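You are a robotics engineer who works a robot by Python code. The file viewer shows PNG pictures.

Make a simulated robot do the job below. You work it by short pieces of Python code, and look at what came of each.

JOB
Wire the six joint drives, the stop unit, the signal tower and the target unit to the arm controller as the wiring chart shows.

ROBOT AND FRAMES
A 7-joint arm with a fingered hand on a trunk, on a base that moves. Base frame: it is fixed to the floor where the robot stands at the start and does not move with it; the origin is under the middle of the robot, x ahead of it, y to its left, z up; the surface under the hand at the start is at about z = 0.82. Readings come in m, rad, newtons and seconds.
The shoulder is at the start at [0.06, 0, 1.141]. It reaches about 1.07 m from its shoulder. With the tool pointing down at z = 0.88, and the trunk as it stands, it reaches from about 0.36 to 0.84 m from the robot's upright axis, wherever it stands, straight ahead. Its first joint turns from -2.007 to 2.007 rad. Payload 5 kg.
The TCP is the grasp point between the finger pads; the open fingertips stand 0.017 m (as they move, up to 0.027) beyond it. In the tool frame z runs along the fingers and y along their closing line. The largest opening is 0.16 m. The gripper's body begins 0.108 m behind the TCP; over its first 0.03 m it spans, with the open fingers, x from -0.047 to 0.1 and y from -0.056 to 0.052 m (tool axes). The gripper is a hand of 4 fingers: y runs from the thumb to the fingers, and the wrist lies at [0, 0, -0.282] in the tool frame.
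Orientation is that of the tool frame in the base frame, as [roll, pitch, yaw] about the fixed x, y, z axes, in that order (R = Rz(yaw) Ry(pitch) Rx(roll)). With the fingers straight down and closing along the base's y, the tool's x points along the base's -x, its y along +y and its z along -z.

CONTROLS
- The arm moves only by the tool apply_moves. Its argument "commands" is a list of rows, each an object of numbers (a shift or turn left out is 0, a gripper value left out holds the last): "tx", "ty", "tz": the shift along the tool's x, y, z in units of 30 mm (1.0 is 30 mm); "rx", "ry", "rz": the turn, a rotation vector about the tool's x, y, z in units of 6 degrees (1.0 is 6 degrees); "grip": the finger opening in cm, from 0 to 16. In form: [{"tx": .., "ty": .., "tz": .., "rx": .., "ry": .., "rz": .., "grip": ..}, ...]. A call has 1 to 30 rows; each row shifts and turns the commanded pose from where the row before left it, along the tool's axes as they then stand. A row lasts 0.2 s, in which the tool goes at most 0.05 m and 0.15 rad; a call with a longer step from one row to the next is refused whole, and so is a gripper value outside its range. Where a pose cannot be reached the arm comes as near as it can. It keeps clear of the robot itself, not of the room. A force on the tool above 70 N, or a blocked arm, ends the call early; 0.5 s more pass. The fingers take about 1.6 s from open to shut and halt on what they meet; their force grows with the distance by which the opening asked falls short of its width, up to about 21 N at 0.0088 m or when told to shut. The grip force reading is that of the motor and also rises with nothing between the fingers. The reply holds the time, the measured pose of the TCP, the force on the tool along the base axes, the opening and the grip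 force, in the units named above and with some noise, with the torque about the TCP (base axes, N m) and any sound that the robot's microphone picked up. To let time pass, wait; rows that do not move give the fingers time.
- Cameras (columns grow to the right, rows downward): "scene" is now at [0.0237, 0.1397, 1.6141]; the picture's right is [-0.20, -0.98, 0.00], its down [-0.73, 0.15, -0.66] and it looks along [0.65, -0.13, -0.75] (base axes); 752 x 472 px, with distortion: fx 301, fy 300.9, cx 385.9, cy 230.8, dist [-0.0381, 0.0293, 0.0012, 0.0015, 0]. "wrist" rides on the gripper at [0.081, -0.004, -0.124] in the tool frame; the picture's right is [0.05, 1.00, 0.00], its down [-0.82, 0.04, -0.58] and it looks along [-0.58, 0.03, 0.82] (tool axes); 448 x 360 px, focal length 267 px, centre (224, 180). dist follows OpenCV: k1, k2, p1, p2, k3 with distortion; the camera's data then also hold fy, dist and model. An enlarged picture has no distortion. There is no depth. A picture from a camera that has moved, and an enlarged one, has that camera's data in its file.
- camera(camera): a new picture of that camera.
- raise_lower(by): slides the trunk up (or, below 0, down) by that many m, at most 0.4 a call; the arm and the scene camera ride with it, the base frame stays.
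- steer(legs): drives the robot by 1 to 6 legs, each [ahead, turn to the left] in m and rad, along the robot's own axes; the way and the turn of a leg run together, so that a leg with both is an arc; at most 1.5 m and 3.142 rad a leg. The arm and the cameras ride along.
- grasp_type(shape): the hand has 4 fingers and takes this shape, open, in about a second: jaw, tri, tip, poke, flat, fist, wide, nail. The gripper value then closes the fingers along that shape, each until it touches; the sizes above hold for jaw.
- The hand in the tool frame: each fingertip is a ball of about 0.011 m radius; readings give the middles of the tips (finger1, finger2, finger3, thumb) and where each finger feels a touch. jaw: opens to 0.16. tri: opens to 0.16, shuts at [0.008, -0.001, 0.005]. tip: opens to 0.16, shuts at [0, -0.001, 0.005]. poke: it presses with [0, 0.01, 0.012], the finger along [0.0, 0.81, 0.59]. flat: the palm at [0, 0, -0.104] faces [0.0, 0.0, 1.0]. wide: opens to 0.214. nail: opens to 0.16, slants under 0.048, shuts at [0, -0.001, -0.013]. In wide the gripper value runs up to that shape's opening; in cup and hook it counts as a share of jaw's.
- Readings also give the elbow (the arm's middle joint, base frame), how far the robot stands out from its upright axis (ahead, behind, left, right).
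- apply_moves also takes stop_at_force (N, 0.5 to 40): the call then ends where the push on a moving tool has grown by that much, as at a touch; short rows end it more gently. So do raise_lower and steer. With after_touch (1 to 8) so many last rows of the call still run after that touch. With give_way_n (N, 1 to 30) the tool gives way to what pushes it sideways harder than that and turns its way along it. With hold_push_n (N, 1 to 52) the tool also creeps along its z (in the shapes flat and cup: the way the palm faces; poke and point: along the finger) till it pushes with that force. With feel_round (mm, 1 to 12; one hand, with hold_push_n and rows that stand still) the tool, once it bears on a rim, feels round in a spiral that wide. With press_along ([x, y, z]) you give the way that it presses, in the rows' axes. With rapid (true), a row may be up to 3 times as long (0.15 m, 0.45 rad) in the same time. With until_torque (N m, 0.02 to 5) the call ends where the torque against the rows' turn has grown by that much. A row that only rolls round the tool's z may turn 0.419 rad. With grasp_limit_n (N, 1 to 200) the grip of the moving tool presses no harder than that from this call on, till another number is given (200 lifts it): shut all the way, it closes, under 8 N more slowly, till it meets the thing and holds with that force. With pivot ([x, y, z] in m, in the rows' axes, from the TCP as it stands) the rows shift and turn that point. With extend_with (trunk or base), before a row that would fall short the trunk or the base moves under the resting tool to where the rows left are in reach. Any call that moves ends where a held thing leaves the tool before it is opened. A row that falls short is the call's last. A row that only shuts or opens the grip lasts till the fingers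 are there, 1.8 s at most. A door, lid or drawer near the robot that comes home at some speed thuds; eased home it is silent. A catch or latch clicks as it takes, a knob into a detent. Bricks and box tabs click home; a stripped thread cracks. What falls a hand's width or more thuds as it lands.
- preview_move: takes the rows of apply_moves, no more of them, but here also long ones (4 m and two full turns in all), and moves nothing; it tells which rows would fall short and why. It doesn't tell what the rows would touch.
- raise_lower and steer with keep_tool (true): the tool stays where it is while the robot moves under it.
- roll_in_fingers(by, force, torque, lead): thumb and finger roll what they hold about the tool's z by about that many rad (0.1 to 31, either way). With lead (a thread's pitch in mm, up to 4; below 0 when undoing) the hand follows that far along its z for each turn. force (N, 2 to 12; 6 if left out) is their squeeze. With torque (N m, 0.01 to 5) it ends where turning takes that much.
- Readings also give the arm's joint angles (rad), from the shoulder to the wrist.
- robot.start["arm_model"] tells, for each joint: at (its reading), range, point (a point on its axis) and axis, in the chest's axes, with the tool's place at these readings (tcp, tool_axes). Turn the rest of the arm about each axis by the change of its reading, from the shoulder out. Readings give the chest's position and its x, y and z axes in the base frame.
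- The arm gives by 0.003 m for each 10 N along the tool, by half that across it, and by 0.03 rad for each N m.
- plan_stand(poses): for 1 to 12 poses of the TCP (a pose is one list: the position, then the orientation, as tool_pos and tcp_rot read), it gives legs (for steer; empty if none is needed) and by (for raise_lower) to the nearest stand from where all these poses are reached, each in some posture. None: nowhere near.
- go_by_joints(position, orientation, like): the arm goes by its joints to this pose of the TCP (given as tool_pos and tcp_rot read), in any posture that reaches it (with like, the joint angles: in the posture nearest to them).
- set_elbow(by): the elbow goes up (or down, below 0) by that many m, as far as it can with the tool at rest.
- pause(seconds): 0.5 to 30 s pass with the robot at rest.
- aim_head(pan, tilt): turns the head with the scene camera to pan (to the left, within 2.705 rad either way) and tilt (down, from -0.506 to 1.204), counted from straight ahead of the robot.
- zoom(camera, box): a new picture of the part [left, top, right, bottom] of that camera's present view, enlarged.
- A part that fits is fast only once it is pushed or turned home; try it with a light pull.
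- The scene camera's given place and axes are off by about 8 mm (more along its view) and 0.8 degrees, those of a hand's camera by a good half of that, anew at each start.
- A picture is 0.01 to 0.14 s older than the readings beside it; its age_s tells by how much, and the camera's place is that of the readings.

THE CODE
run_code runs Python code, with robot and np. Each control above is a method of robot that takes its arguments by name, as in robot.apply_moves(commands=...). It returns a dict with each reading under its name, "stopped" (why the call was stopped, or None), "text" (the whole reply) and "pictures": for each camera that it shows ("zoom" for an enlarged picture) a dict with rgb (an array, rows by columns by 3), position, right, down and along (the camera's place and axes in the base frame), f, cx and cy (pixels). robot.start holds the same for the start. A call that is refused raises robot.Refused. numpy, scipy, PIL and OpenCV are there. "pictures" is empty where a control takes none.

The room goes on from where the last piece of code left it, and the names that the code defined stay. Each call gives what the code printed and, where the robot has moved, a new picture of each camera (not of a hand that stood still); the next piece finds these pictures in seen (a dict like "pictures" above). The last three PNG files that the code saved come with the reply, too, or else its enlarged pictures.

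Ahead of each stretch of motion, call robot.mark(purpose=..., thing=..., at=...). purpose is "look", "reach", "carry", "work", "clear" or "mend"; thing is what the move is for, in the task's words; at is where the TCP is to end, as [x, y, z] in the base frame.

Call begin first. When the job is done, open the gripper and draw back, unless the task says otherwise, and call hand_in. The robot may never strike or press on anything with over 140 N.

Request:
begin()

```text
The code runs in /workdir/runs/start0.
clock: 0.0
tool_pos: [0.5217, 0.141, 1.2127]
tcp_rot: [-3.141, 0.001, -3.141]
contact_force: [0.5, 0.0, -0.4]
torque: [0.01, 0.0, 0.02]
gripper_width: 0.1599
grip_force: 0.0
shape: jaw
fingertips: [[0.0294, 0.0893, 0.0066], [0.0003, 0.0905, 0.0077], [-0.0303, 0.0891, 0.007], [-0.0001, -0.0924, 0.0043]]
joint angles: [-0.169, 0.129, 0.14, 1.609, -0.529, 1.684, -1.77]
elbow: [0.1447, 0.0221, 1.5194]
trunk travel left (down, up): [-0.75, 0.24]
robot x, y, heading: [-0.0013, -0.0005, -0.0]
stands out: [0.575, 0.302, 0.345, 0.345]
chest position: [-0.0002, -0.0005, 1.142]
chest axes: [[1.0, 0.0, 0.0], [0.0, 1.0, -0.0001], [0.0, 0.0001, 1.0]]
head pan, tilt: [-0.201, 0.846]
at 0 s; pictures: scene, wrist
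```

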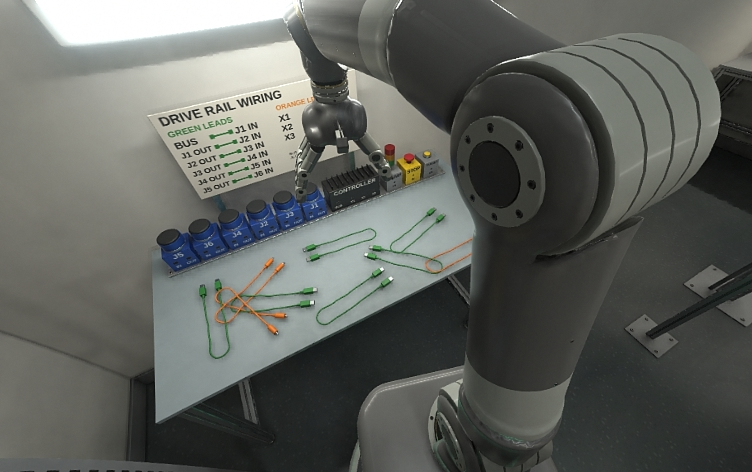

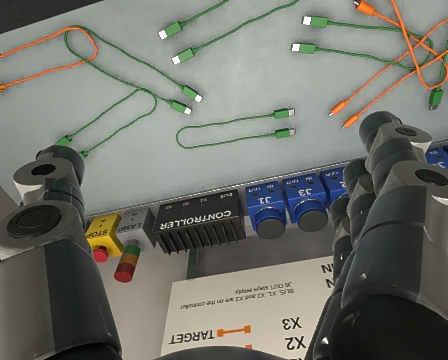

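```python
print(robot.start.keys())
print(robot.start['arm_model'])
for k,p in robot.start['pictures'].items():
    print(k,{a:b for a,b in p.items() if a!='rgb'})
from PIL import Image
def sv(p,n): Image.fromarray(np.asarray(p['rgb']).astype('uint8')).save(n)
r=robot.zoom(camera='scene',box=[140,60,380,210]); sv(r['pictures']['zoom'],'a.png'); print(r['text']); print({a:b for a,b in r['pictures']['zoom'].items() if a!='rgb'})
r=robot.zoom(camera='scene',box=[150,170,340,290]); sv(r['pictures']['zoom'],'b.png')
r=robot.zoom(camera='scene',box=[300,130,460,230]); sv(r['pictures']['zoom'],'c.png')
```

```text
dict_keys(['stopped', 'text', 'clock', 'tool_pos', 'tcp_rot', 'contact_force', 'torque', 'gripper_width', 'grip_force', 'shape', 'fingertips', 'joint angles', 'elbow', 'trunk travel left (down, up)', 'robot x, y, heading', 'stands out', 'chest position', 'chest axes', 'head pan, tilt', 'pictures', 'arm_model'])
{'at': [-0.16965, 0.12933, 0.14015, 1.6085, -0.52918, 1.68459, -1.77029], 'range': [[-1.95477, 1.95477], [-0.31416, 2.70526], [-2.56563, 2.56563], [0.03491, 2.56563], [-2.86234, 2.86234], [-2.86234, 2.86234], [-3.00197, 3.00197]], 'point': [[0.06, -0.0001, -0.0999], [0.06, -0.0001, 0.0001], [0.0747, 0.0024, 0.1152], [0.1464, 0.0203, 0.3787], [0.271, 0.0596, 0.3969], [0.5219, 0.1405, 0.3529], [0.5219, 0.1405, 0.2829]], 'axis': [[0.0, 0.0001, -1.0], [-0.1688, 0.9856, 0.0001], [0.127, 0.0217, 0.9917], [-0.3037, 0.9526, 0.0181], [0.9388, 0.3024, -0.1649], [0.1715, 0.8488, -0.5001], [0.0001, 0.0001, -1.0]], 'slides': [False, False, False, False, False, False, False], 'tcp': [0.5219, 0.1405, 0.0711], 'tool_axes': [[-1.0, -0.0001, -0.0001], [-0.0001, 1.0, 0.0001], [0.0001, 0.0001, -1.0]]}
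scene {'position': array([0.0237, 0.1397, 1.6141]), 'right': array([-1.99e-01, -9.80e-01,  1.00e-04]), 'down': array([-0.7345,  0.1491, -0.6621]), 'along': array([ 0.6488, -0.1318, -0.7495]), 'f': 301.0, 'cx': 385.9, 'cy': 230.8, 'fy': 300.9, 'dist': array([-0.0381,  0.0293,  0.0012,  0.0015,  0.    ]), 'model': 'radial', 'age_s': 0.094}
wrist {'position': array([0.4395, 0.1367, 1.3359]), 'right': array([-5.220e-02,  9.987e-01, -6.000e-04]), 'down': array([0.8158, 0.043 , 0.5768]), 'along': array([ 0.576 ,  0.0296, -0.817 ]), 'f': 267.2, 'cx': 224.0, 'cy': 180.0, 'age_s': 0.096}
3.08 times; it has an f, cx and cy of its own
{'position': array([0.0237, 0.1397, 1.6141]), 'right': array([-1.99e-01, -9.80e-01,  1.00e-04]), 'down': array([-0.7345,  0.1491, -0.6621]), 'along': array([ 0.6488, -0.1318, -0.7495]), 'f': 927.2, 'cx': 770.1, 'cy': 535.1, 'age_s': 0.094}
at 0 s; pictures: a.png, b.png, c.png
```

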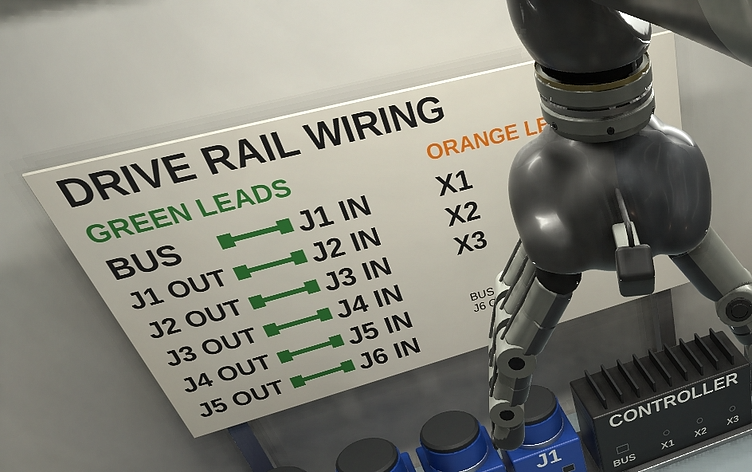

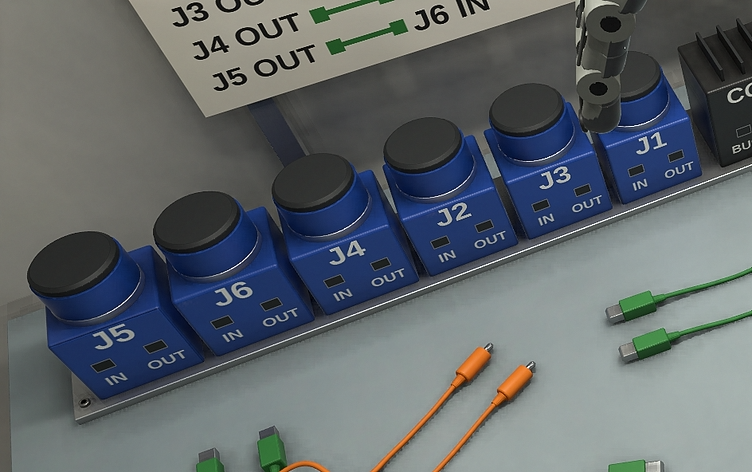

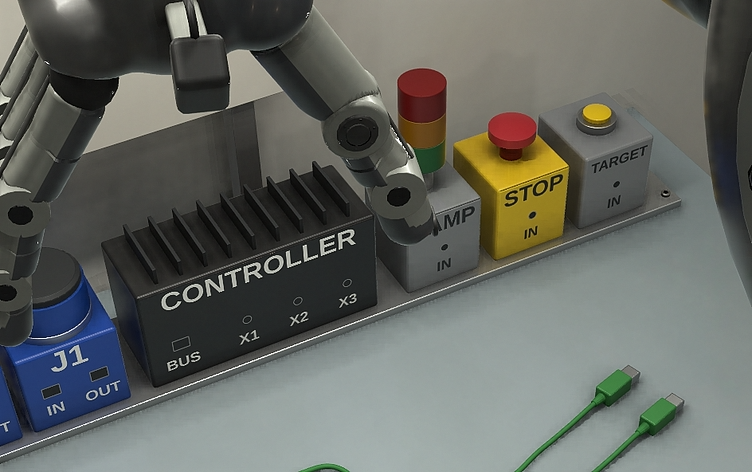

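```python
r=robot.zoom(camera='wrist',box=[150,240,350,360]); p=r['pictures']['zoom']; Image.fromarray(p['rgb'][::-1,::-1]).save('a.png')
r=robot.zoom(camera='scene',box=[180,240,350,370]); sv(r['pictures']['zoom'],'b.png')
r=robot.zoom(camera='scene',box=[290,190,490,330]); sv(r['pictures']['zoom'],'c.png')
```

```text
at 0 s; pictures: a.png, b.png, c.png
```

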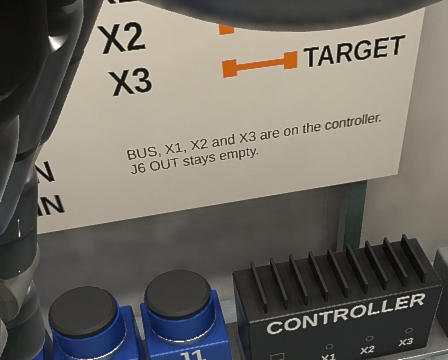

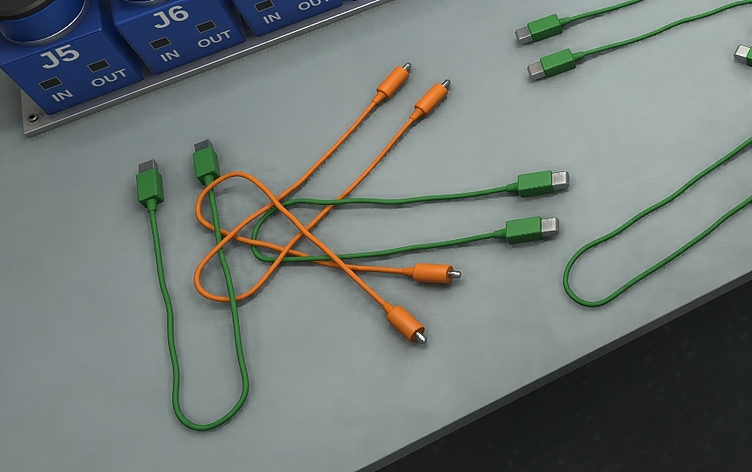

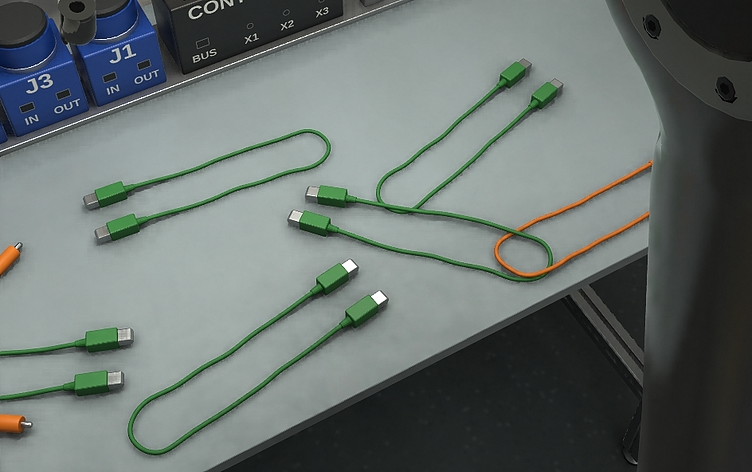

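```python
import cv2
from scipy.spatial.transform import Rotation as Rot
np.set_printoptions(precision=4,suppress=True,linewidth=160)
def ray(p,u,v):
    if 'dist' in p and p.get('dist') is not None:
        K=np.array([[p['f'],0,p['cx']],[0,p.get('fy',p['f']),p['cy']],[0,0,1.]])
        x,y=cv2.undistortPoints(np.array([[[u,v]]],float),K,np.array(p['dist'],float))[0,0]
    else:
        x,y=(u-p['cx'])/p['f'],(v-p['cy'])/p['f']
    d=x*np.array(p['right'])+y*np.array(p['down'])+np.array(p['along'])
    return np.array(p['position']),d/np.linalg.norm(d)
def onz(p,u,v,z):
    o,d=ray(p,u,v); return o+d*(z-o[2])/d[2]
def onx(p,u,v,x):
    o,d=ray(p,u,v); return o+d*(x-o[0])/d[0]
def proj(p,P):
    q=np.array(P)-p['position']; x,y,z=q@p['right'],q@p['down'],q@p['along']
    x/=z;y/=z
    if 'dist' in p and p.get('dist') is not None:
        k1,k2,p1,p2,k3=p['dist']; r2=x*x+y*y; c=1+k1*r2+k2*r2*r2+k3*r2**3
        x,y=x*c+2*p1*x*y+p2*(r2+2*x*x), y*c+p1*(r2+2*y*y)+2*p2*x*y
    return np.array([p['cx']+p['f']*x,p['cy']+p.get('fy',p['f'])*y])
def tri(obs):
    A=np.zeros((3,3));b=np.zeros(3);L=[]
    for p,u,v in obs:
        o,d=ray(p,u,v); M=np.eye(3)-np.outer(d,d); A+=M;b+=M@o;L.append((o,M))
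    X=np.linalg.solve(A,b)
    return X,[round(float(np.linalg.norm(M@(X-o))),4) for o,M in L]
def zm(cam,box,n=None):
    p=robot.zoom(camera=cam,box=[float(b) for b in box])['pictures']['zoom']
    if n: sv(p,n)
    return p
S0=robot.start['pictures']['scene'];W0=robot.start['pictures']['wrist']
za=zm('scene',[270,180,370,243],'a.png')
zb=zm('scene',[350,250,410,300],'b.png')
zc=zm('wrist',[240,80,330,152],'c.png')
for z in (za,zb,zc): print(z['rgb'].shape,z['f'],z['cx'],z['cy'])
```

```text
(472, 752, 3) 2237.5 869.4 380.8
(472, 752, 3) 2830.2 432.1 -180.5
(360, 448, 3) 1330.2 -79.6 498.6
at 0 s; pictures: a.png, b.png, c.png
```

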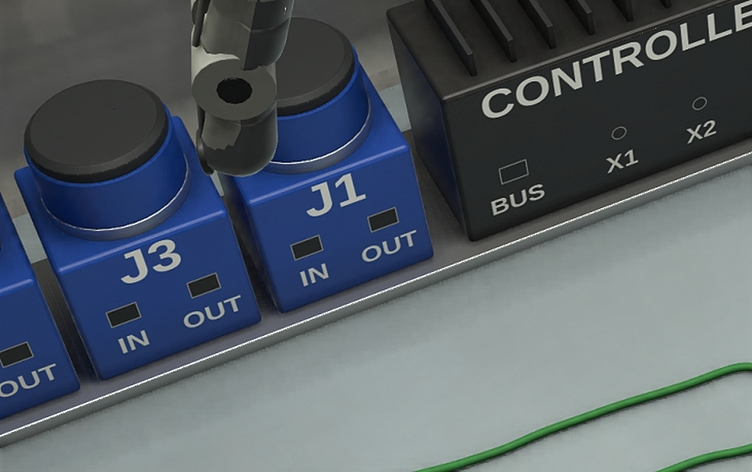

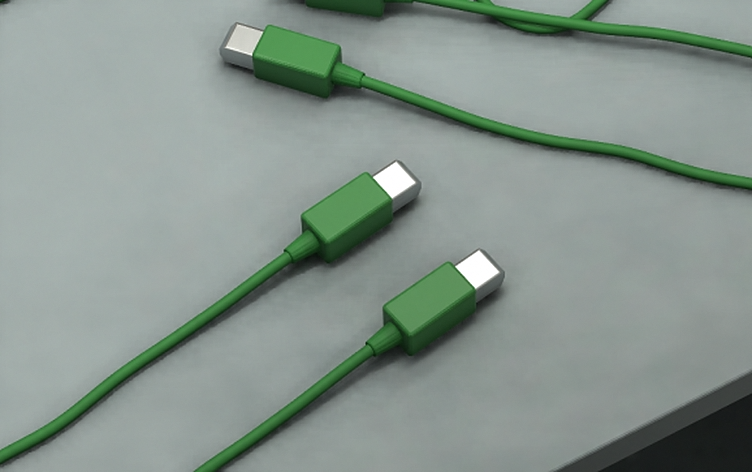

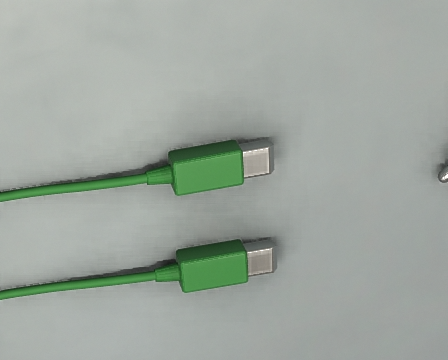

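```python
from PIL import ImageDraw
def projN(p,P):
    q=P-p['position']; x,y,z=q@p['right'],q@p['down'],q@p['along']
    x=x/z;y=y/z
    if p.get('dist') is not None:
        k1,k2,p1,p2,k3=p['dist']; r2=x*x+y*y; c=1+k1*r2+k2*r2*r2+k3*r2**3
        x,y=x*c+2*p1*x*y+p2*(r2+2*x*x), y*c+p1*(r2+2*y*y)+2*p2*x*y
    return p['cx']+p['f']*x,p['cy']+p.get('fy',p['f'])*y
def ortho(ps,x0,x1,y0,y1,z,res=0.001,name=None,grid=0.05):
    xs=np.arange(x1,x0,-res); ys=np.arange(y1,y0,-res)
    X,Y=np.meshgrid(xs,ys,indexing='ij'); P=np.stack([X,Y,np.full_like(X,z)],-1)
    out=np.zeros(X.shape+(3,),np.uint8)
    for p in ps:
        u,v=projN(p,P); h,w=p['rgb'].shape[:2]
        m=(u>=1)&(u<w-2)&(v>=1)&(v<h-2)
        im=cv2.remap(np.ascontiguousarray(p['rgb']),u.astype('f4'),v.astype('f4'),cv2.INTER_CUBIC)
        out[m]=im[m]
    if name:
        I=Image.fromarray(out); d=ImageDraw.Draw(I)
        if grid:
            for x in np.arange(np.ceil(x0/grid)*grid,x1,grid):
                r=(x1-x)/res; d.line([0,r,8,r],fill=(255,255,0)); d.text((10,r-5),'%.2f'%x,fill=(255,255,0))
                for y in np.arange(np.ceil(y0/grid)*grid,y1,grid):
                    c=(y1-y)/res; d.line([c-2,r,c+2,r],fill=(255,0,0)); d.line([c,r-2,c,r+2],fill=(255,0,0))
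            for y in np.arange(np.ceil(y0/grid)*grid,y1,grid):
                c=(y1-y)/res; d.text((c-12,2),'%.2f'%y,fill=(255,255,0))
        I.save(name)
    return out
Z0=[zm('scene',[x,y,x+150,y+94]) for x in (140,260,380) for y in (130,200,270,340)]
ortho([S0]+Z0,0.30,0.95,-0.45,0.65,0.825,0.0008,'a.png')
ortho([W0],0.30,0.95,-0.45,0.65,0.825,0.0008,'b.png')
```

```text
at 0 s; pictures: a.png, b.png
```

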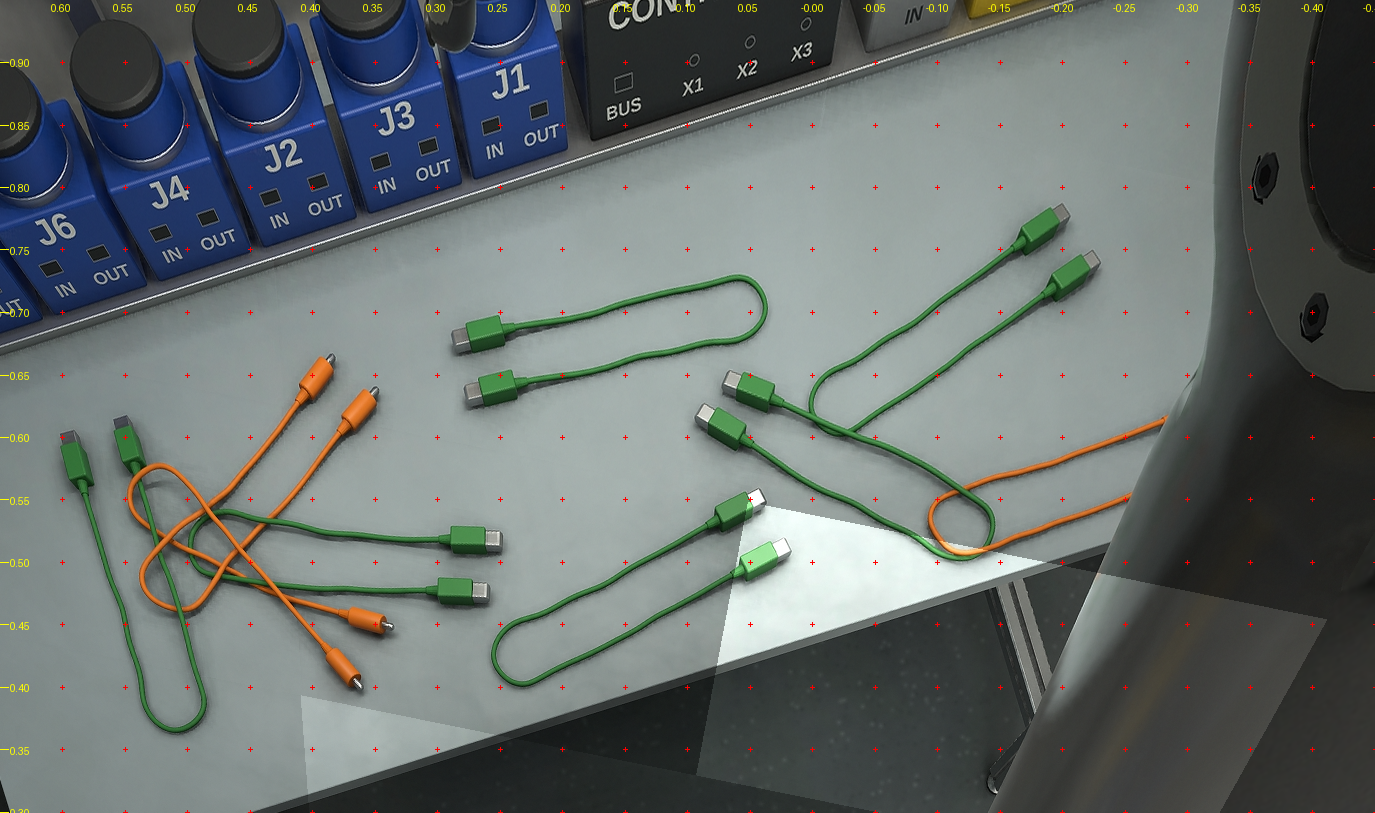

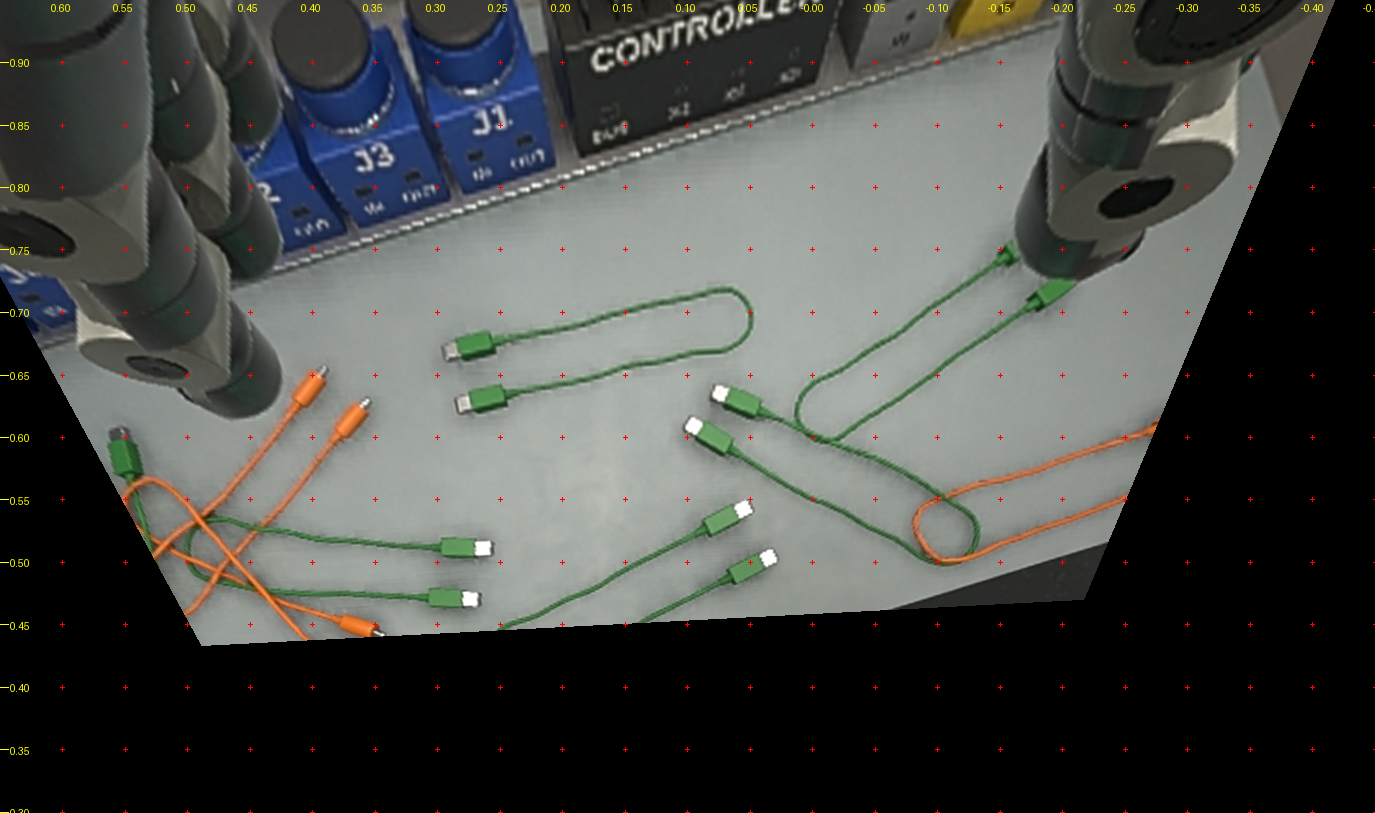

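```python
def zat(cam,P,half,name=None,base=None):
    base=base or robot.camera(camera=cam)['pictures'][cam]
    u,v=proj(base,P); h,w=base['rgb'].shape[:2]
    hw=half; hh=half*h/w
    u=min(max(u,hw),w-hw); v=min(max(v,hh),h-hh)
    return zm(cam,[u-hw,v-hh,u+hw,v+hh],name)
z1=zat('wrist',[0.53,0.05,0.825],37,base=W0)
z2=zat('wrist',[0.495,0.275,0.825],37,base=W0)
z3=zat('wrist',[0.635,0.385,0.825],37,base=W0)
o1=ortho([z2],0.45,0.54,0.24,0.33,0.832,0.0002,'a1.png',0.01)
o2=ortho([z3],0.59,0.68,0.34,0.43,0.828,0.0002,'a2.png',0.01)
I=Image.new('RGB',(900,450)); I.paste(Image.open('a1.png'),(0,0)); I.paste(Image.open('a2.png'),(450,0)); I.save('a.png')
z4=zat('scene',[0.52,0.48,0.825],45,'b.png',base=S0)
z5=zat('scene',[0.56,-0.06,0.825],45,'c.png',base=S0)
```

```text
at 0 s; pictures: a.png, b.png, c.png
```

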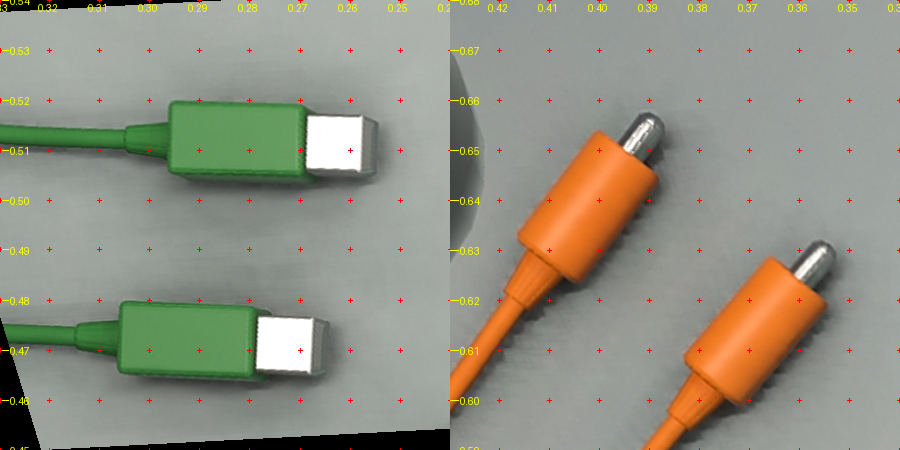

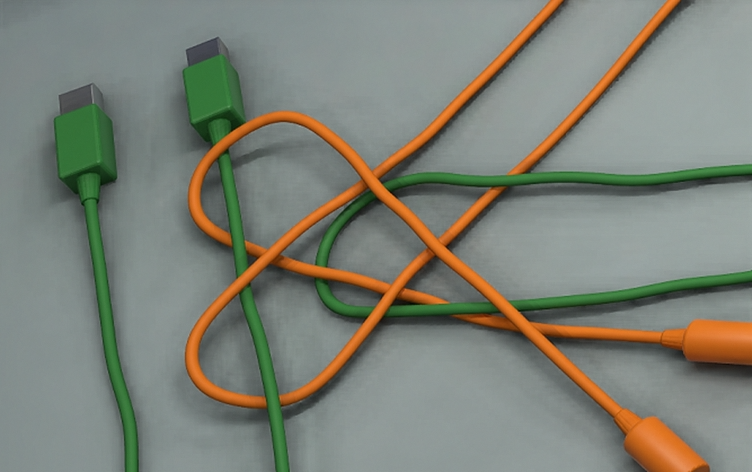

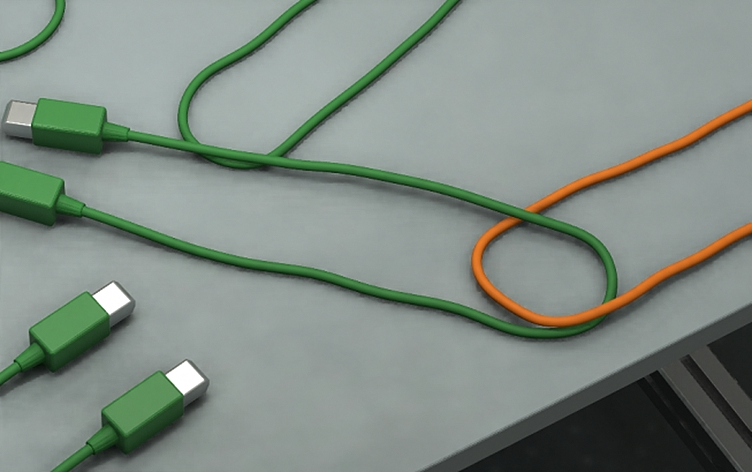

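```python
robot.mark(purpose='reach',thing='green lead plug',at=[0.68,0.265,0.83])
r=robot.grasp_type(shape='nail'); print(r['text'])
zm('scene',[270,80,420,220],'a.png');
```

```text
clock: 0.9
tool_pos: [0.5218, 0.1411, 1.2127]
tcp_rot: [-3.141, 0.001, -3.141]
contact_force: [-0.7, 1.7, 0.7]
torque: [0.01, 0.0, 0.02]
gripper_width: 0.1599
grip_force: 0.0
shape: nail
fingertips: [[0.0305, 0.1218, -0.0118], [0.0003, 0.0905, 0.0077], [-0.03, 0.1216, -0.0117], [0.0004, -0.0933, 0.0038]]
joint angles: [-0.169, 0.129, 0.14, 1.609, -0.529, 1.684, -1.77]
elbow: [0.1447, 0.0221, 1.5194]
trunk travel left (down, up): [-0.75, 0.24]
robot x, y, heading: [-0.0013, -0.0005, -0.0]
stands out: [0.575, 0.302, 0.345, 0.345]
chest position: [-0.0001, -0.0005, 1.142]
chest axes: [[1.0, 0.0, -0.0001], [0.0, 1.0, -0.0001], [0.0001, 0.0001, 1.0]]
head pan, tilt: [-0.201, 0.846]
at 1 s; pictures: scene, wrist, a.png
```

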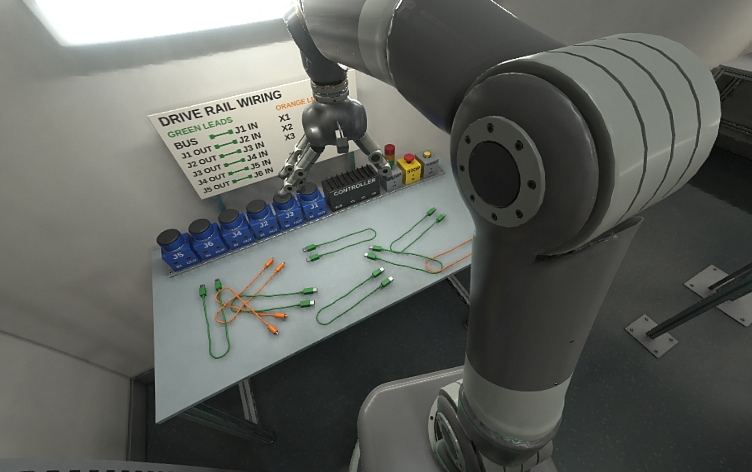

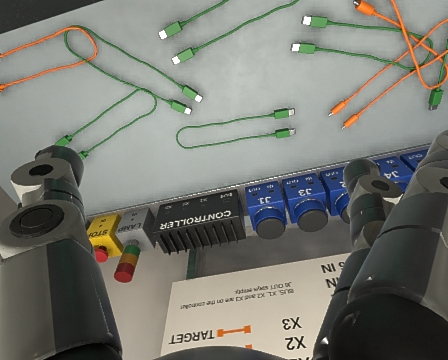

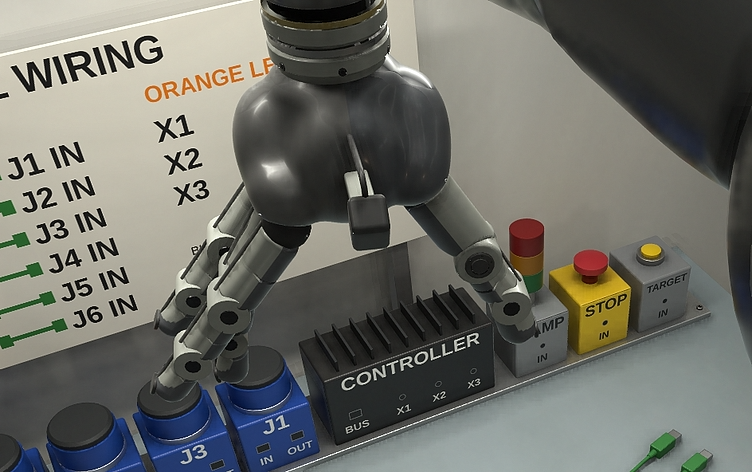

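```python
import time,json
D=np.deg2rad
def Rm(rpy): return Rot.from_euler('xyz',rpy).as_matrix()
def rpy(R): return Rot.from_matrix(R).as_euler('xyz').tolist()
def Rz(a): return Rot.from_rotvec([0,0,a]).as_matrix()
def Rx(a): return Rot.from_rotvec([a,0,0]).as_matrix()
def Ry(a): return Rot.from_rotvec([0,a,0]).as_matrix()
RDOWN=np.diag([-1.,1,-1])
def Rhand(yaw,th=33,phi=0):
    # yaw of plug nose (deg), forward tilt th, phi lifts the parked fingers
    return Rz(D(yaw))@Ry(-D(th))@RDOWN@Rx(-D(phi))
print(Rhand(0,33,4), Rhand(0,33,4)@np.array([0.03,0.122,-0.017]),Rhand(0,33,4)@np.array([-0.03,0.122,-0.017]))
last=r
def cur(): return np.array(last['tool_pos']),Rm(last['tcp_rot'])
def rows_from(p,R,poses):
    out=[]
    for q in poses:
        p1,R1=q[0],q[1]
        t=R.T@(p1-p)/0.03; w=Rot.from_matrix(R.T@R1).as_rotvec()/D(6)
        row=dict(tx=float(t[0]),ty=float(t[1]),tz=float(t[2]),rx=float(w[0]),ry=float(w[1]),rz=float(w[2]))
        if len(q)>2 and q[2] is not None: row['grip']=float(q[2])
        out.append(row); p,R=p1,R1
    return out
# arm model
AM=robot.start['arm_model']; q0=np.array(AM['at']); QR=np.array(AM['range']); AP=np.array(AM['point']); AX=np.array(AM['axis']); AX/=np.linalg.norm(AX,axis=1)[:,None]
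def fk(q,chest=np.array([0,0,1.142]),head=0.,full=False):
    R=np.eye(3); t=np.zeros(3); pts=[];axs=[]
    for i in range(7):
        pts.append(R@AP[i]+t); axs.append(R@AX[i])
        Ri=Rot.from_rotvec(AX[i]*(q[i]-q0[i])).as_matrix()
        t=t+R@(AP[i]-Ri@AP[i]); R=R@Ri
    H=Rz(head); p=H@(R@np.array(AM['tcp'])+t)+chest; Rt=H@R@np.array(AM['tool_axes']).T
    if full: return p,Rt,np.array(pts)@H.T+chest,np.array(axs)@H.T
    return p,Rt
print(fk(q0))
pl={'G1l':(0.58,0.59,15),'G1r':(0.59,0.55,15),'G2up':(0.513,0.285,-92),'G2lo':(0.473,0.295,-92),'G3a':(0.675,0.265,100),'G3b':(0.632,0.255,100),'G4a':(0.535,0.07,-63),'G5a':(0.63,0.05,65),'G5b':(0.6,0.075,62),'G6a':(0.755,-0.17,-55),'O1l':(0.64,0.405,-35),'O2a':(0.415,0.385,-140),'O2b':(0.45,0.365,-105),'O3':(0.61,-0.29,-70),'J5IN':(0.625,0.67,17),'BUS':(0.80,0.13,17),'TGT':(0.91,-0.23,17)}
from scipy.spatial.transform import Slerp
def lin(p0,R0,p1,R1,n):
    s=Slerp([0,1],Rot.from_matrix([R0,R1]))
    return [(p0+(p1-p0)*k/n,s(k/n).as_matrix()) for k in range(1,n+1)]
p,R=cur()
for k,(x,y,a) in pl.items():
    z=0.86 if a==17 else 0.83
    rr=robot.preview_move(commands=rows_from(p,R,lin(p,R,np.array([x,y,z]),Rhand(a,33,3),20)))
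    print(k,rr['text'])
```

```text
[[-0.8387 -0.038   0.5433]
 [ 0.      0.9976  0.0698]
 [-0.5446  0.0585 -0.8366]] [-0.039   0.1205  0.005 ] [0.0113 0.1205 0.0377]
(array([0.5219, 0.1405, 1.2131]), array([[-1.    , -0.0001,  0.0001],
       [-0.0001,  1.    ,  0.0001],
       [-0.0001,  0.0001, -1.    ]]))
G1l every row is in reach
fingertips at the last pose, as now bent (base frame): [[0.515, 0.697, 0.828], [0.558, 0.677, 0.827], [0.563, 0.71, 0.861], [0.609, 0.501, 0.822]]
G1r every row is in reach
fingertips at the last pose, as now bent (base frame): [[0.525, 0.658, 0.828], [0.568, 0.637, 0.827], [0.574, 0.671, 0.861], [0.619, 0.462, 0.822]]
G2up every row is in reach
fingertips at the last pose, as now bent (base frame): [[0.636, 0.315, 0.828], [0.603, 0.28, 0.827], [0.634, 0.265, 0.861], [0.42, 0.283, 0.822]]
G2lo every row is in reach
fingertips at the last pose, as now bent (base frame): [[0.595, 0.325, 0.828], [0.563, 0.29, 0.828], [0.594, 0.275, 0.861], [0.38, 0.293, 0.822]]
G3a every row is in reach
fingertips at the last pose, as now bent (base frame): [[0.562, 0.209, 0.829], [0.586, 0.25, 0.828], [0.553, 0.259, 0.861], [0.766, 0.285, 0.822]]
G3b every row is in reach
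fingertips at the last pose, as now bent (base frame): [[0.519, 0.199, 0.828], [0.543, 0.24, 0.827], [0.51, 0.249, 0.861], [0.722, 0.275, 0.822]]
G4a every row is in reach
fingertips at the last pose, as now bent (base frame): [[0.627, 0.156, 0.829], [0.616, 0.11, 0.827], [0.65, 0.111, 0.861], [0.454, 0.024, 0.822]]
G5a every row is in reach
fingertips at the last pose, as now bent (base frame): [[0.506, 0.069, 0.828], [0.549, 0.089, 0.827], [0.527, 0.115, 0.861], [0.716, 0.015, 0.822]]
G5b every row is in reach
fingertips at the last pose, as now bent (base frame): [[0.476, 0.101, 0.828], [0.521, 0.119, 0.827], [0.5, 0.145, 0.861], [0.684, 0.036, 0.822]]
G6a every row is in reach
fingertips at the last pose, as now bent (base frame): [[0.833, -0.072, 0.828], [0.829, -0.12, 0.827], [0.862, -0.114, 0.86], [0.681, -0.228, 0.822]]
O1l every row is in reach
fingertips at the last pose, as now bent (base frame): [[0.681, 0.524, 0.829], [0.693, 0.478, 0.828], [0.722, 0.495, 0.862], [0.591, 0.326, 0.822]]
O2a every row is in reach
fingertips at the last pose, as now bent (base frame): [[0.52, 0.315, 0.829], [0.472, 0.315, 0.828], [0.481, 0.282, 0.861], [0.351, 0.453, 0.822]]
O2b every row is in reach
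fingertips at the last pose, as now bent (base frame): [[0.576, 0.367, 0.829], [0.536, 0.34, 0.828], [0.563, 0.319, 0.861], [0.359, 0.384, 0.822]]
O3 every row is in reach
fingertips at the last pose, as now bent (base frame): [[0.711, -0.216, 0.828], [0.695, -0.261, 0.827], [0.728, -0.264, 0.861], [0.524, -0.327, 0.822]]
J5IN every row is in reach
fingertips at the last pose, as now bent (base frame): [[0.556, 0.776, 0.859], [0.599, 0.757, 0.857], [0.604, 0.79, 0.891], [0.656, 0.583, 0.852]]
BUS every row is in reach
fingertips at the last pose, as now bent (base frame): [[0.731, 0.235, 0.858], [0.774, 0.216, 0.857], [0.779, 0.25, 0.891], [0.831, 0.042, 0.852]]
TGT every row is in reach
fingertips at the last pose, as now bent (base frame): [[0.841, -0.125, 0.858], [0.885, -0.144, 0.857], [0.889, -0.11, 0.89], [0.942, -0.318, 0.851]]
at 1 s; pictures: scene, wrist
```

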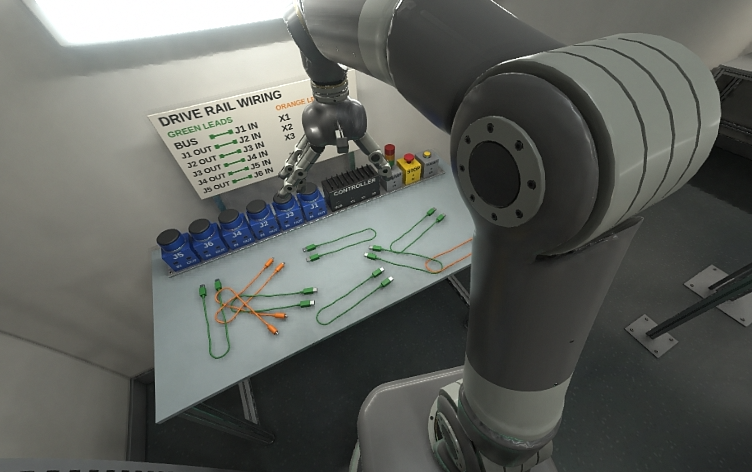

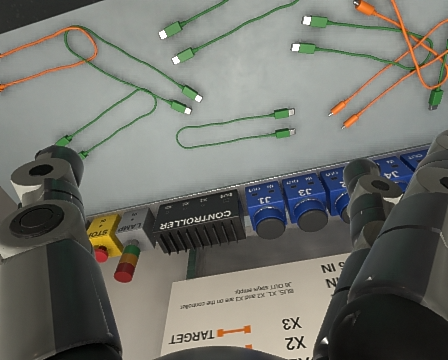

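```python
W0=robot.camera(camera='wrist')['pictures']['wrist']; S0=robot.camera(camera='scene')['pictures']['scene']
WZ0=[zm('wrist',[x,y,x+89.6,y+72]) for x in np.arange(0,360,71.6) for y in (0,55,110,165)]
SZ0=[zm('scene',[x,y,x+100,y+62.8]) for x in np.arange(150,440,80) for y in np.arange(140,340,50)]
def big(p,box,s=3,name=None):
    I=Image.fromarray(p['rgb']).crop(box).resize(((box[2]-box[0])*s,(box[3]-box[1])*s),Image.BICUBIC)
    if name: I.save(name)
    return I
zs=zat('scene',[0.497,0.27,0.825],22,'a.png',base=S0); print(zs['f'])
zs2=zat('scene',[0.59,0.57,0.825],22,'b.png',base=S0)
zs3=zat('scene',[0.75,0.36,0.86],30,'c.png',base=S0)
```

```text
4620.2
at 1 s; pictures: a.png, b.png, c.png
```

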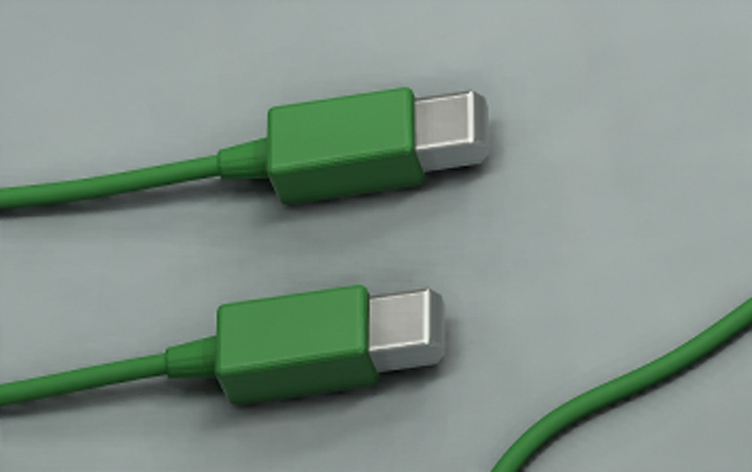

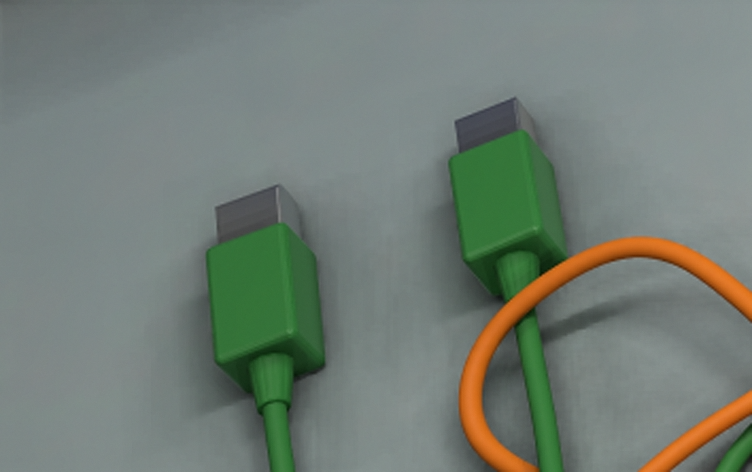

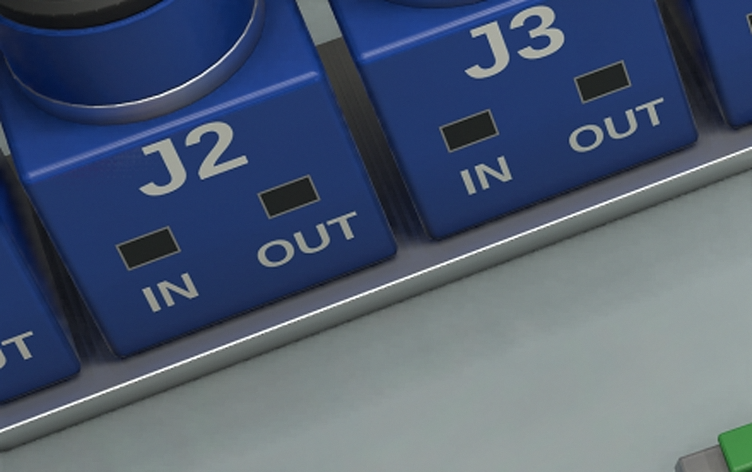

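```python
from scipy.optimize import least_squares
def fitbox(p,pts):
    def res(v):
        x,y,a,L,W,H=v; o=[]
        for (sx,sy,sz),uv in pts:
            P=np.array([x,y,0.82])+Rz(a)@np.array([sx*L/2,sy*W/2,sz*H]); o+=list(proj(p,P)-uv)
        return o
    return res
pts=[((-1,1,1),(216,303)),((1,1,1),(367,283)),((1,-1,1),(370,345)),((-1,-1,1),(218,366)),((-1,-1,0),(231,408)),((1,-1,0),(382,385))]
s=least_squares(fitbox(zs,pts),[0.477,0.29,-1.6,.027,.014,.012]); print(s.x,s.fun)
pts=[((-1,1,1),(213,364)),((1,1,1),(205,248)),((1,-1,1),(286,221)),((-1,-1,1),(293,337)),((-1,-1,0),(328,368)),((1,-1,0),(317,255))]
s=least_squares(fitbox(zs2,pts),[0.58,0.59,.26,.027,.014,.012]); print(s.x,s.fun)
# rail plane: bottom edges of faces assumed z=0.826
A=onz(zs3,121,359,0.826);B=onz(zs3,697,139,0.826); print(A,B,np.degrees(np.arctan2(*(B-A)[1::-1])))
t=(B-A)/np.linalg.norm(B-A); n=np.array([-t[1],t[0],0])
def onpl(p,u,v,P0,n):
    o,d=ray(p,u,v); return o+d*((P0-o)@n)/(d@n)
for nm,c in dict(J2IN=[(116,245),(171,226),(180,251),(126,270)],J2OUT=[(258,195),(311,176),(319,200),(267,219)],J3IN=[(439,128),(490,109),(498,133),(448,152)],J3OUT=[(574,79),(623,61),(630,84),(582,102)]).items():
    P=np.array([onpl(zs3,u,v,A,n) for u,v in c]); print(nm,P.mean(0),(P[1]-P[0]+P[2]-P[3])@t/2,(P[0]-P[3]+P[1]-P[2])[2]/2,(P.mean(0)-A)@t)
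print(onpl(zs3,27,180,A,n),onpl(zs3,318,76,A,n))
```

```text
[ 0.475   0.2842 -1.6083  0.0277  0.0131  0.0155] [ 0.958   0.8879  0.8858 -0.8637 -2.3635  0.1102 -2.8072  1.3004  2.0273 -1.2149  1.363  -0.2427]
[0.5759 0.587  0.2412 0.0277 0.0144 0.0131] [-0.2196  0.2007  0.39    0.2724  0.0454 -0.633   1.9227 -1.7701 -1.904   1.597  -0.2557  0.3521]
[0.7502 0.4377 0.826 ] [0.8028 0.2804 0.826 ] -71.51225267889622
J2IN [0.7561 0.42   0.8617] 0.014486481282848533 0.009901686026588752 0.018648393308126607
J2OUT [0.7682 0.384  0.861 ] 0.01439758578803656 0.00955296550177942 0.056647731036684926
J3IN [0.7841 0.3362 0.8609] 0.014381661103301779 0.009710621670575459 0.10701449607276986
J3OUT [0.7963 0.2998 0.8606] 0.01413485138734318 0.009337273576035032 0.14539583808395803
[0.7499 0.4386 0.8996] [0.7741 0.3661 0.8991]
at 1 s; pictures: none, as the robot has not moved
```

```python
from scipy.interpolate import CubicSpline, PchipInterpolator
from scipy.spatial.transform import RotationSpline
LOG=[]
def show(r,keys=('clock','stopped','tool_pos','tcp_rot','contact_force','torque','gripper_width','grip_force','fingertips','joint angles')):
    print(' | '.join('%s %s'%(k,r.get(k)) for k in keys))
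CMD=[None,None]
def path(way,vmax=0.04,wmax=0.13,grip=None,ease=True,nmin=2,start=None):
    """way: list of (p,R); smooth path through them; grip: (g0,g1,s0,s1)"""
    p0,R0=start or CMD
    P=[p0]+[np.array(w[0],float) for w in way]; Rs=Rot.from_matrix([R0]+[w[1] for w in way])
    d=[max(np.linalg.norm(P[i+1]-P[i])/vmax,(Rs[i].inv()*Rs[i+1]).magnitude()/wmax,1e-3) for i in range(len(way))]
    T=np.r_[0,np.cumsum(d)]
    cs=PchipInterpolator(T,np.array(P)) if len(way)>1 else (lambda t:P[0]+(P[1]-P[0])*t/T[-1])
    sl=Slerp(T,Rs)
    tt=np.linspace(0,T[-1],400); pp=np.array([cs(x) for x in tt]); rr=sl(tt)
    ds=np.maximum(np.linalg.norm(np.diff(pp,axis=0),axis=1)/vmax,(rr[:-1].inv()*rr[1:]).magnitude()/wmax)+1e-9
    S=np.r_[0,np.cumsum(ds)]
    n=max(nmin,int(np.ceil(S[-1]))+(2 if ease else 0))
    w=np.ones(n)
    if ease and n>=5: w[0]=w[-1]=0.35; w[1]=w[-2]=0.75
    elif ease and n>=3: w[0]=w[-1]=0.6
    s=np.cumsum(w)/w.sum()
    out=[]
    for si in s:
        x=min(np.interp(si*S[-1],S,tt),T[-1]); g=None
        if grip is not None:
            g0,g1,s0,s1=grip; g=g0+(g1-g0)*np.clip((si-s0)/(s1-s0),0,1)
        out.append((np.array(cs(x)),sl(x).as_matrix(),g))
    return out
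def run(poses,prev=True,quiet=False,**kw):
    global last
    i=0
    while i<len(poses):
        ch=poses[i:i+30]; rows=rows_from(CMD[0],CMD[1],ch)
        if prev:
            t=robot.preview_move(commands=rows)['text']
            if not t.startswith('every row'): print('PREVIEW',t); raise RuntimeError('reach')
        last=robot.apply_moves(commands=rows,**kw); LOG.append(last)
        if last['stopped']:
            CMD[0],CMD[1]=cur(); print(last['text']); return last
        CMD[0],CMD[1]=ch[-1][0].copy(),ch[-1][1].copy(); i+=30
    if not quiet:
        show(last); p,R=cur(); print('err mm',(p-CMD[0])*1000,'deg',np.degrees(Rot.from_matrix(R@CMD[1].T).as_rotvec()))
        if 'sound' in last['text'] or 'touch' in last['text']: print([l for l in last['text'].split('\n') if 'sound' in l or 'touch' in l])
    return last
robot.mark(purpose='reach',thing='green lead plug',at=[0.677,0.259,0.835])
last=robot.grasp_type(shape='tip')
CMD[0],CMD[1]=cur()
Rg=Rhand(100,33,3)
ps=path([([0.677,0.259,0.895],Rg)],grip=(16,2.4,0.05,0.8)); print(len(ps))
run(ps);
```

```text
17
clock 7.8 | stopped None | tool_pos [0.6752, 0.2581, 0.8916] | tcp_rot [3.083, 0.572, -1.415] | contact_force [-0.4, -0.2, 0.4] | torque [0.0, 0.05, 0.03] | gripper_width 0.0254 | grip_force 0.0 | fingertips [[0.0298, 0.1251, -0.015], [0.0001, 0.0216, 0.0057], [-0.0304, 0.1249, -0.0151], [0.0001, -0.0241, 0.0038]] | joint angles [0.499, 1.553, 1.52, 1.325, -1.456, 1.468, -3.014]
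err mm [-1.8 -0.9 -3.4] deg [-0.273   0.2585 -0.8796]
at 8 s; pictures: scene, wrist
```

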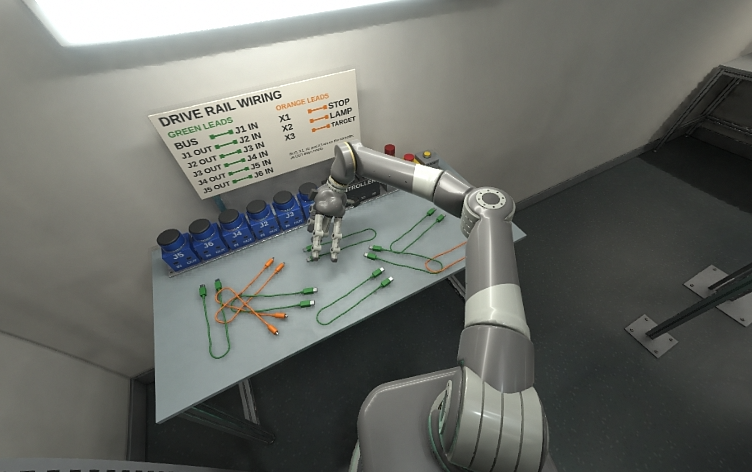

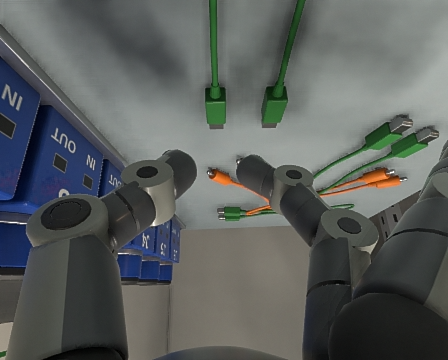

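```python
r=robot.camera(camera='wrist'); print(r.keys()); print(r['text']); W1=r['pictures']['wrist']; print({a:b for a,b in W1.items() if a!='rgb'})
print(last['text'])
zm('scene',[260,70,380,170],'a.png')
w1a=zm('wrist',[190,65,300,153],'b.png')
w1b=zm('wrist',[130,130,310,230],'c.png')
```

```text
dict_keys(['stopped', 'text', 'taken', 'pictures'])
taken
{'position': array([0.7061, 0.1271, 0.9533]), 'right': array([-0.973 , -0.2299,  0.0194]), 'down': array([-0.0678,  0.3647,  0.9286]), 'along': array([-0.2206,  0.9023, -0.3705]), 'f': 267.2, 'cx': 224.0, 'cy': 180.0, 'age_s': 0.094}
clock: 7.8
tool_pos: [0.6752, 0.2581, 0.8916]
tcp_rot: [3.083, 0.572, -1.415]
contact_force: [-0.4, -0.2, 0.4]
torque: [0.0, 0.05, 0.03]
gripper_width: 0.0254
grip_force: 0.0
shape: tip
fingertips: [[0.0298, 0.1251, -0.015], [0.0001, 0.0216, 0.0057], [-0.0304, 0.1249, -0.0151], [0.0001, -0.0241, 0.0038]]
joint angles: [0.499, 1.553, 1.52, 1.325, -1.456, 1.468, -3.014]
elbow: [0.4175, -0.1493, 1.148]
joints allow a turn about the tool's z of: [6.283, 0.0]
trunk travel left (down, up): [-0.75, 0.24]
robot x, y, heading: [-0.0013, -0.0005, -0.0]
stands out: [0.767, 0.302, 0.345, 0.345]
chest position: [0.0008, 0.0, 1.1421]
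chest axes: [[1.0, 0.0, -0.0002], [0.0, 1.0, -0.0001], [0.0002, 0.0001, 1.0]]
head pan, tilt: [-0.201, 0.846]
at 8 s; pictures: a.png, b.png, c.png
```

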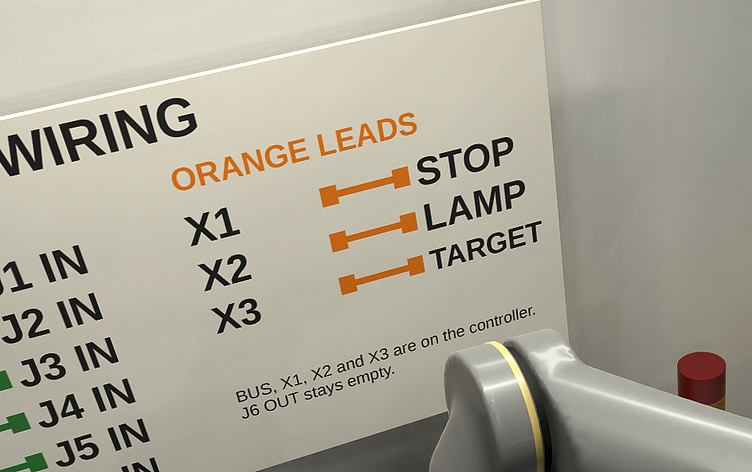

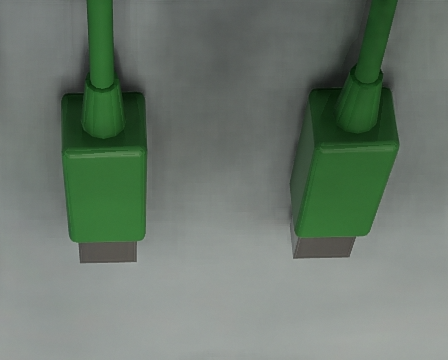

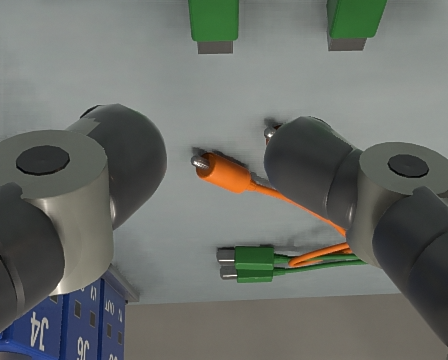

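```python
print([tuple(w['position']) for w in (W0,WZ0[0],WZ0[5],W1,w1a,w1b)]); print(W0['along'],WZ0[3]['along'],W1['along'],w1a['along'])
def camR(p): 
    M=np.array([p['right'],p['down'],p['along']]).T
    U,_,Vt=np.linalg.svd(M); return U@Vt
p_,R_=np.array(robot.start['tool_pos']),Rm(robot.start['tcp_rot']); w_=robot.start['pictures']['wrist']
print(R_.T@(w_['position']-p_),R_.T@camR(w_))
p_,R_=cur(); w_=last['pictures']['wrist']
print(R_.T@(w_['position']-p_),R_.T@camR(w_))
print(w_['position'],W1['position'])
WZ1=[zm('wrist',[x,y,x+112,y+90]) for x,y in ((0,90),(30,120),(190,65),(336,90),(190,170),(336,140))]
I=Image.new('RGB',(448*3,720))
for i,w in enumerate(WZ1): I.paste(Image.fromarray(w['rgb']),(448*(i%3),360*(i//3)))
I.save('a.png')
SZ1=[zm('scene',[x,y,x+100,y+62.8]) for x,y in ((440,200),(430,160))]
sv(SZ1[0],'b.png')
```

```text
[(np.float64(0.4395), np.float64(0.1367), np.float64(1.3359)), (np.float64(0.4395), np.float64(0.1367), np.float64(1.3359)), (np.float64(0.4395), np.float64(0.1367), np.float64(1.3359)), (np.float64(0.7061), np.float64(0.1271), np.float64(0.9533)), (np.float64(0.7061), np.float64(0.1271), np.float64(0.9533)), (np.float64(0.7061), np.float64(0.1271), np.float64(0.9533))]
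[ 0.576   0.0298 -0.817 ] [ 0.576   0.0298 -0.817 ] [-0.2206  0.9023 -0.3705] [-0.2206  0.9023 -0.3705]
[ 0.0821 -0.0043 -0.1233] [[ 0.0516 -0.8164 -0.5752]
 [ 0.9987  0.0422  0.0298]
 [-0.     -0.576   0.8175]]
Traceback (most recent call last):
  File "code12", line 8, in <module>
    p_,R_=cur(); w_=last['pictures']['wrist']
                    ~~~~~~~~~~~~~~~~^^^^^^^^^
KeyError: 'wrist'
at 8 s; pictures: none, as the robot has not moved
```

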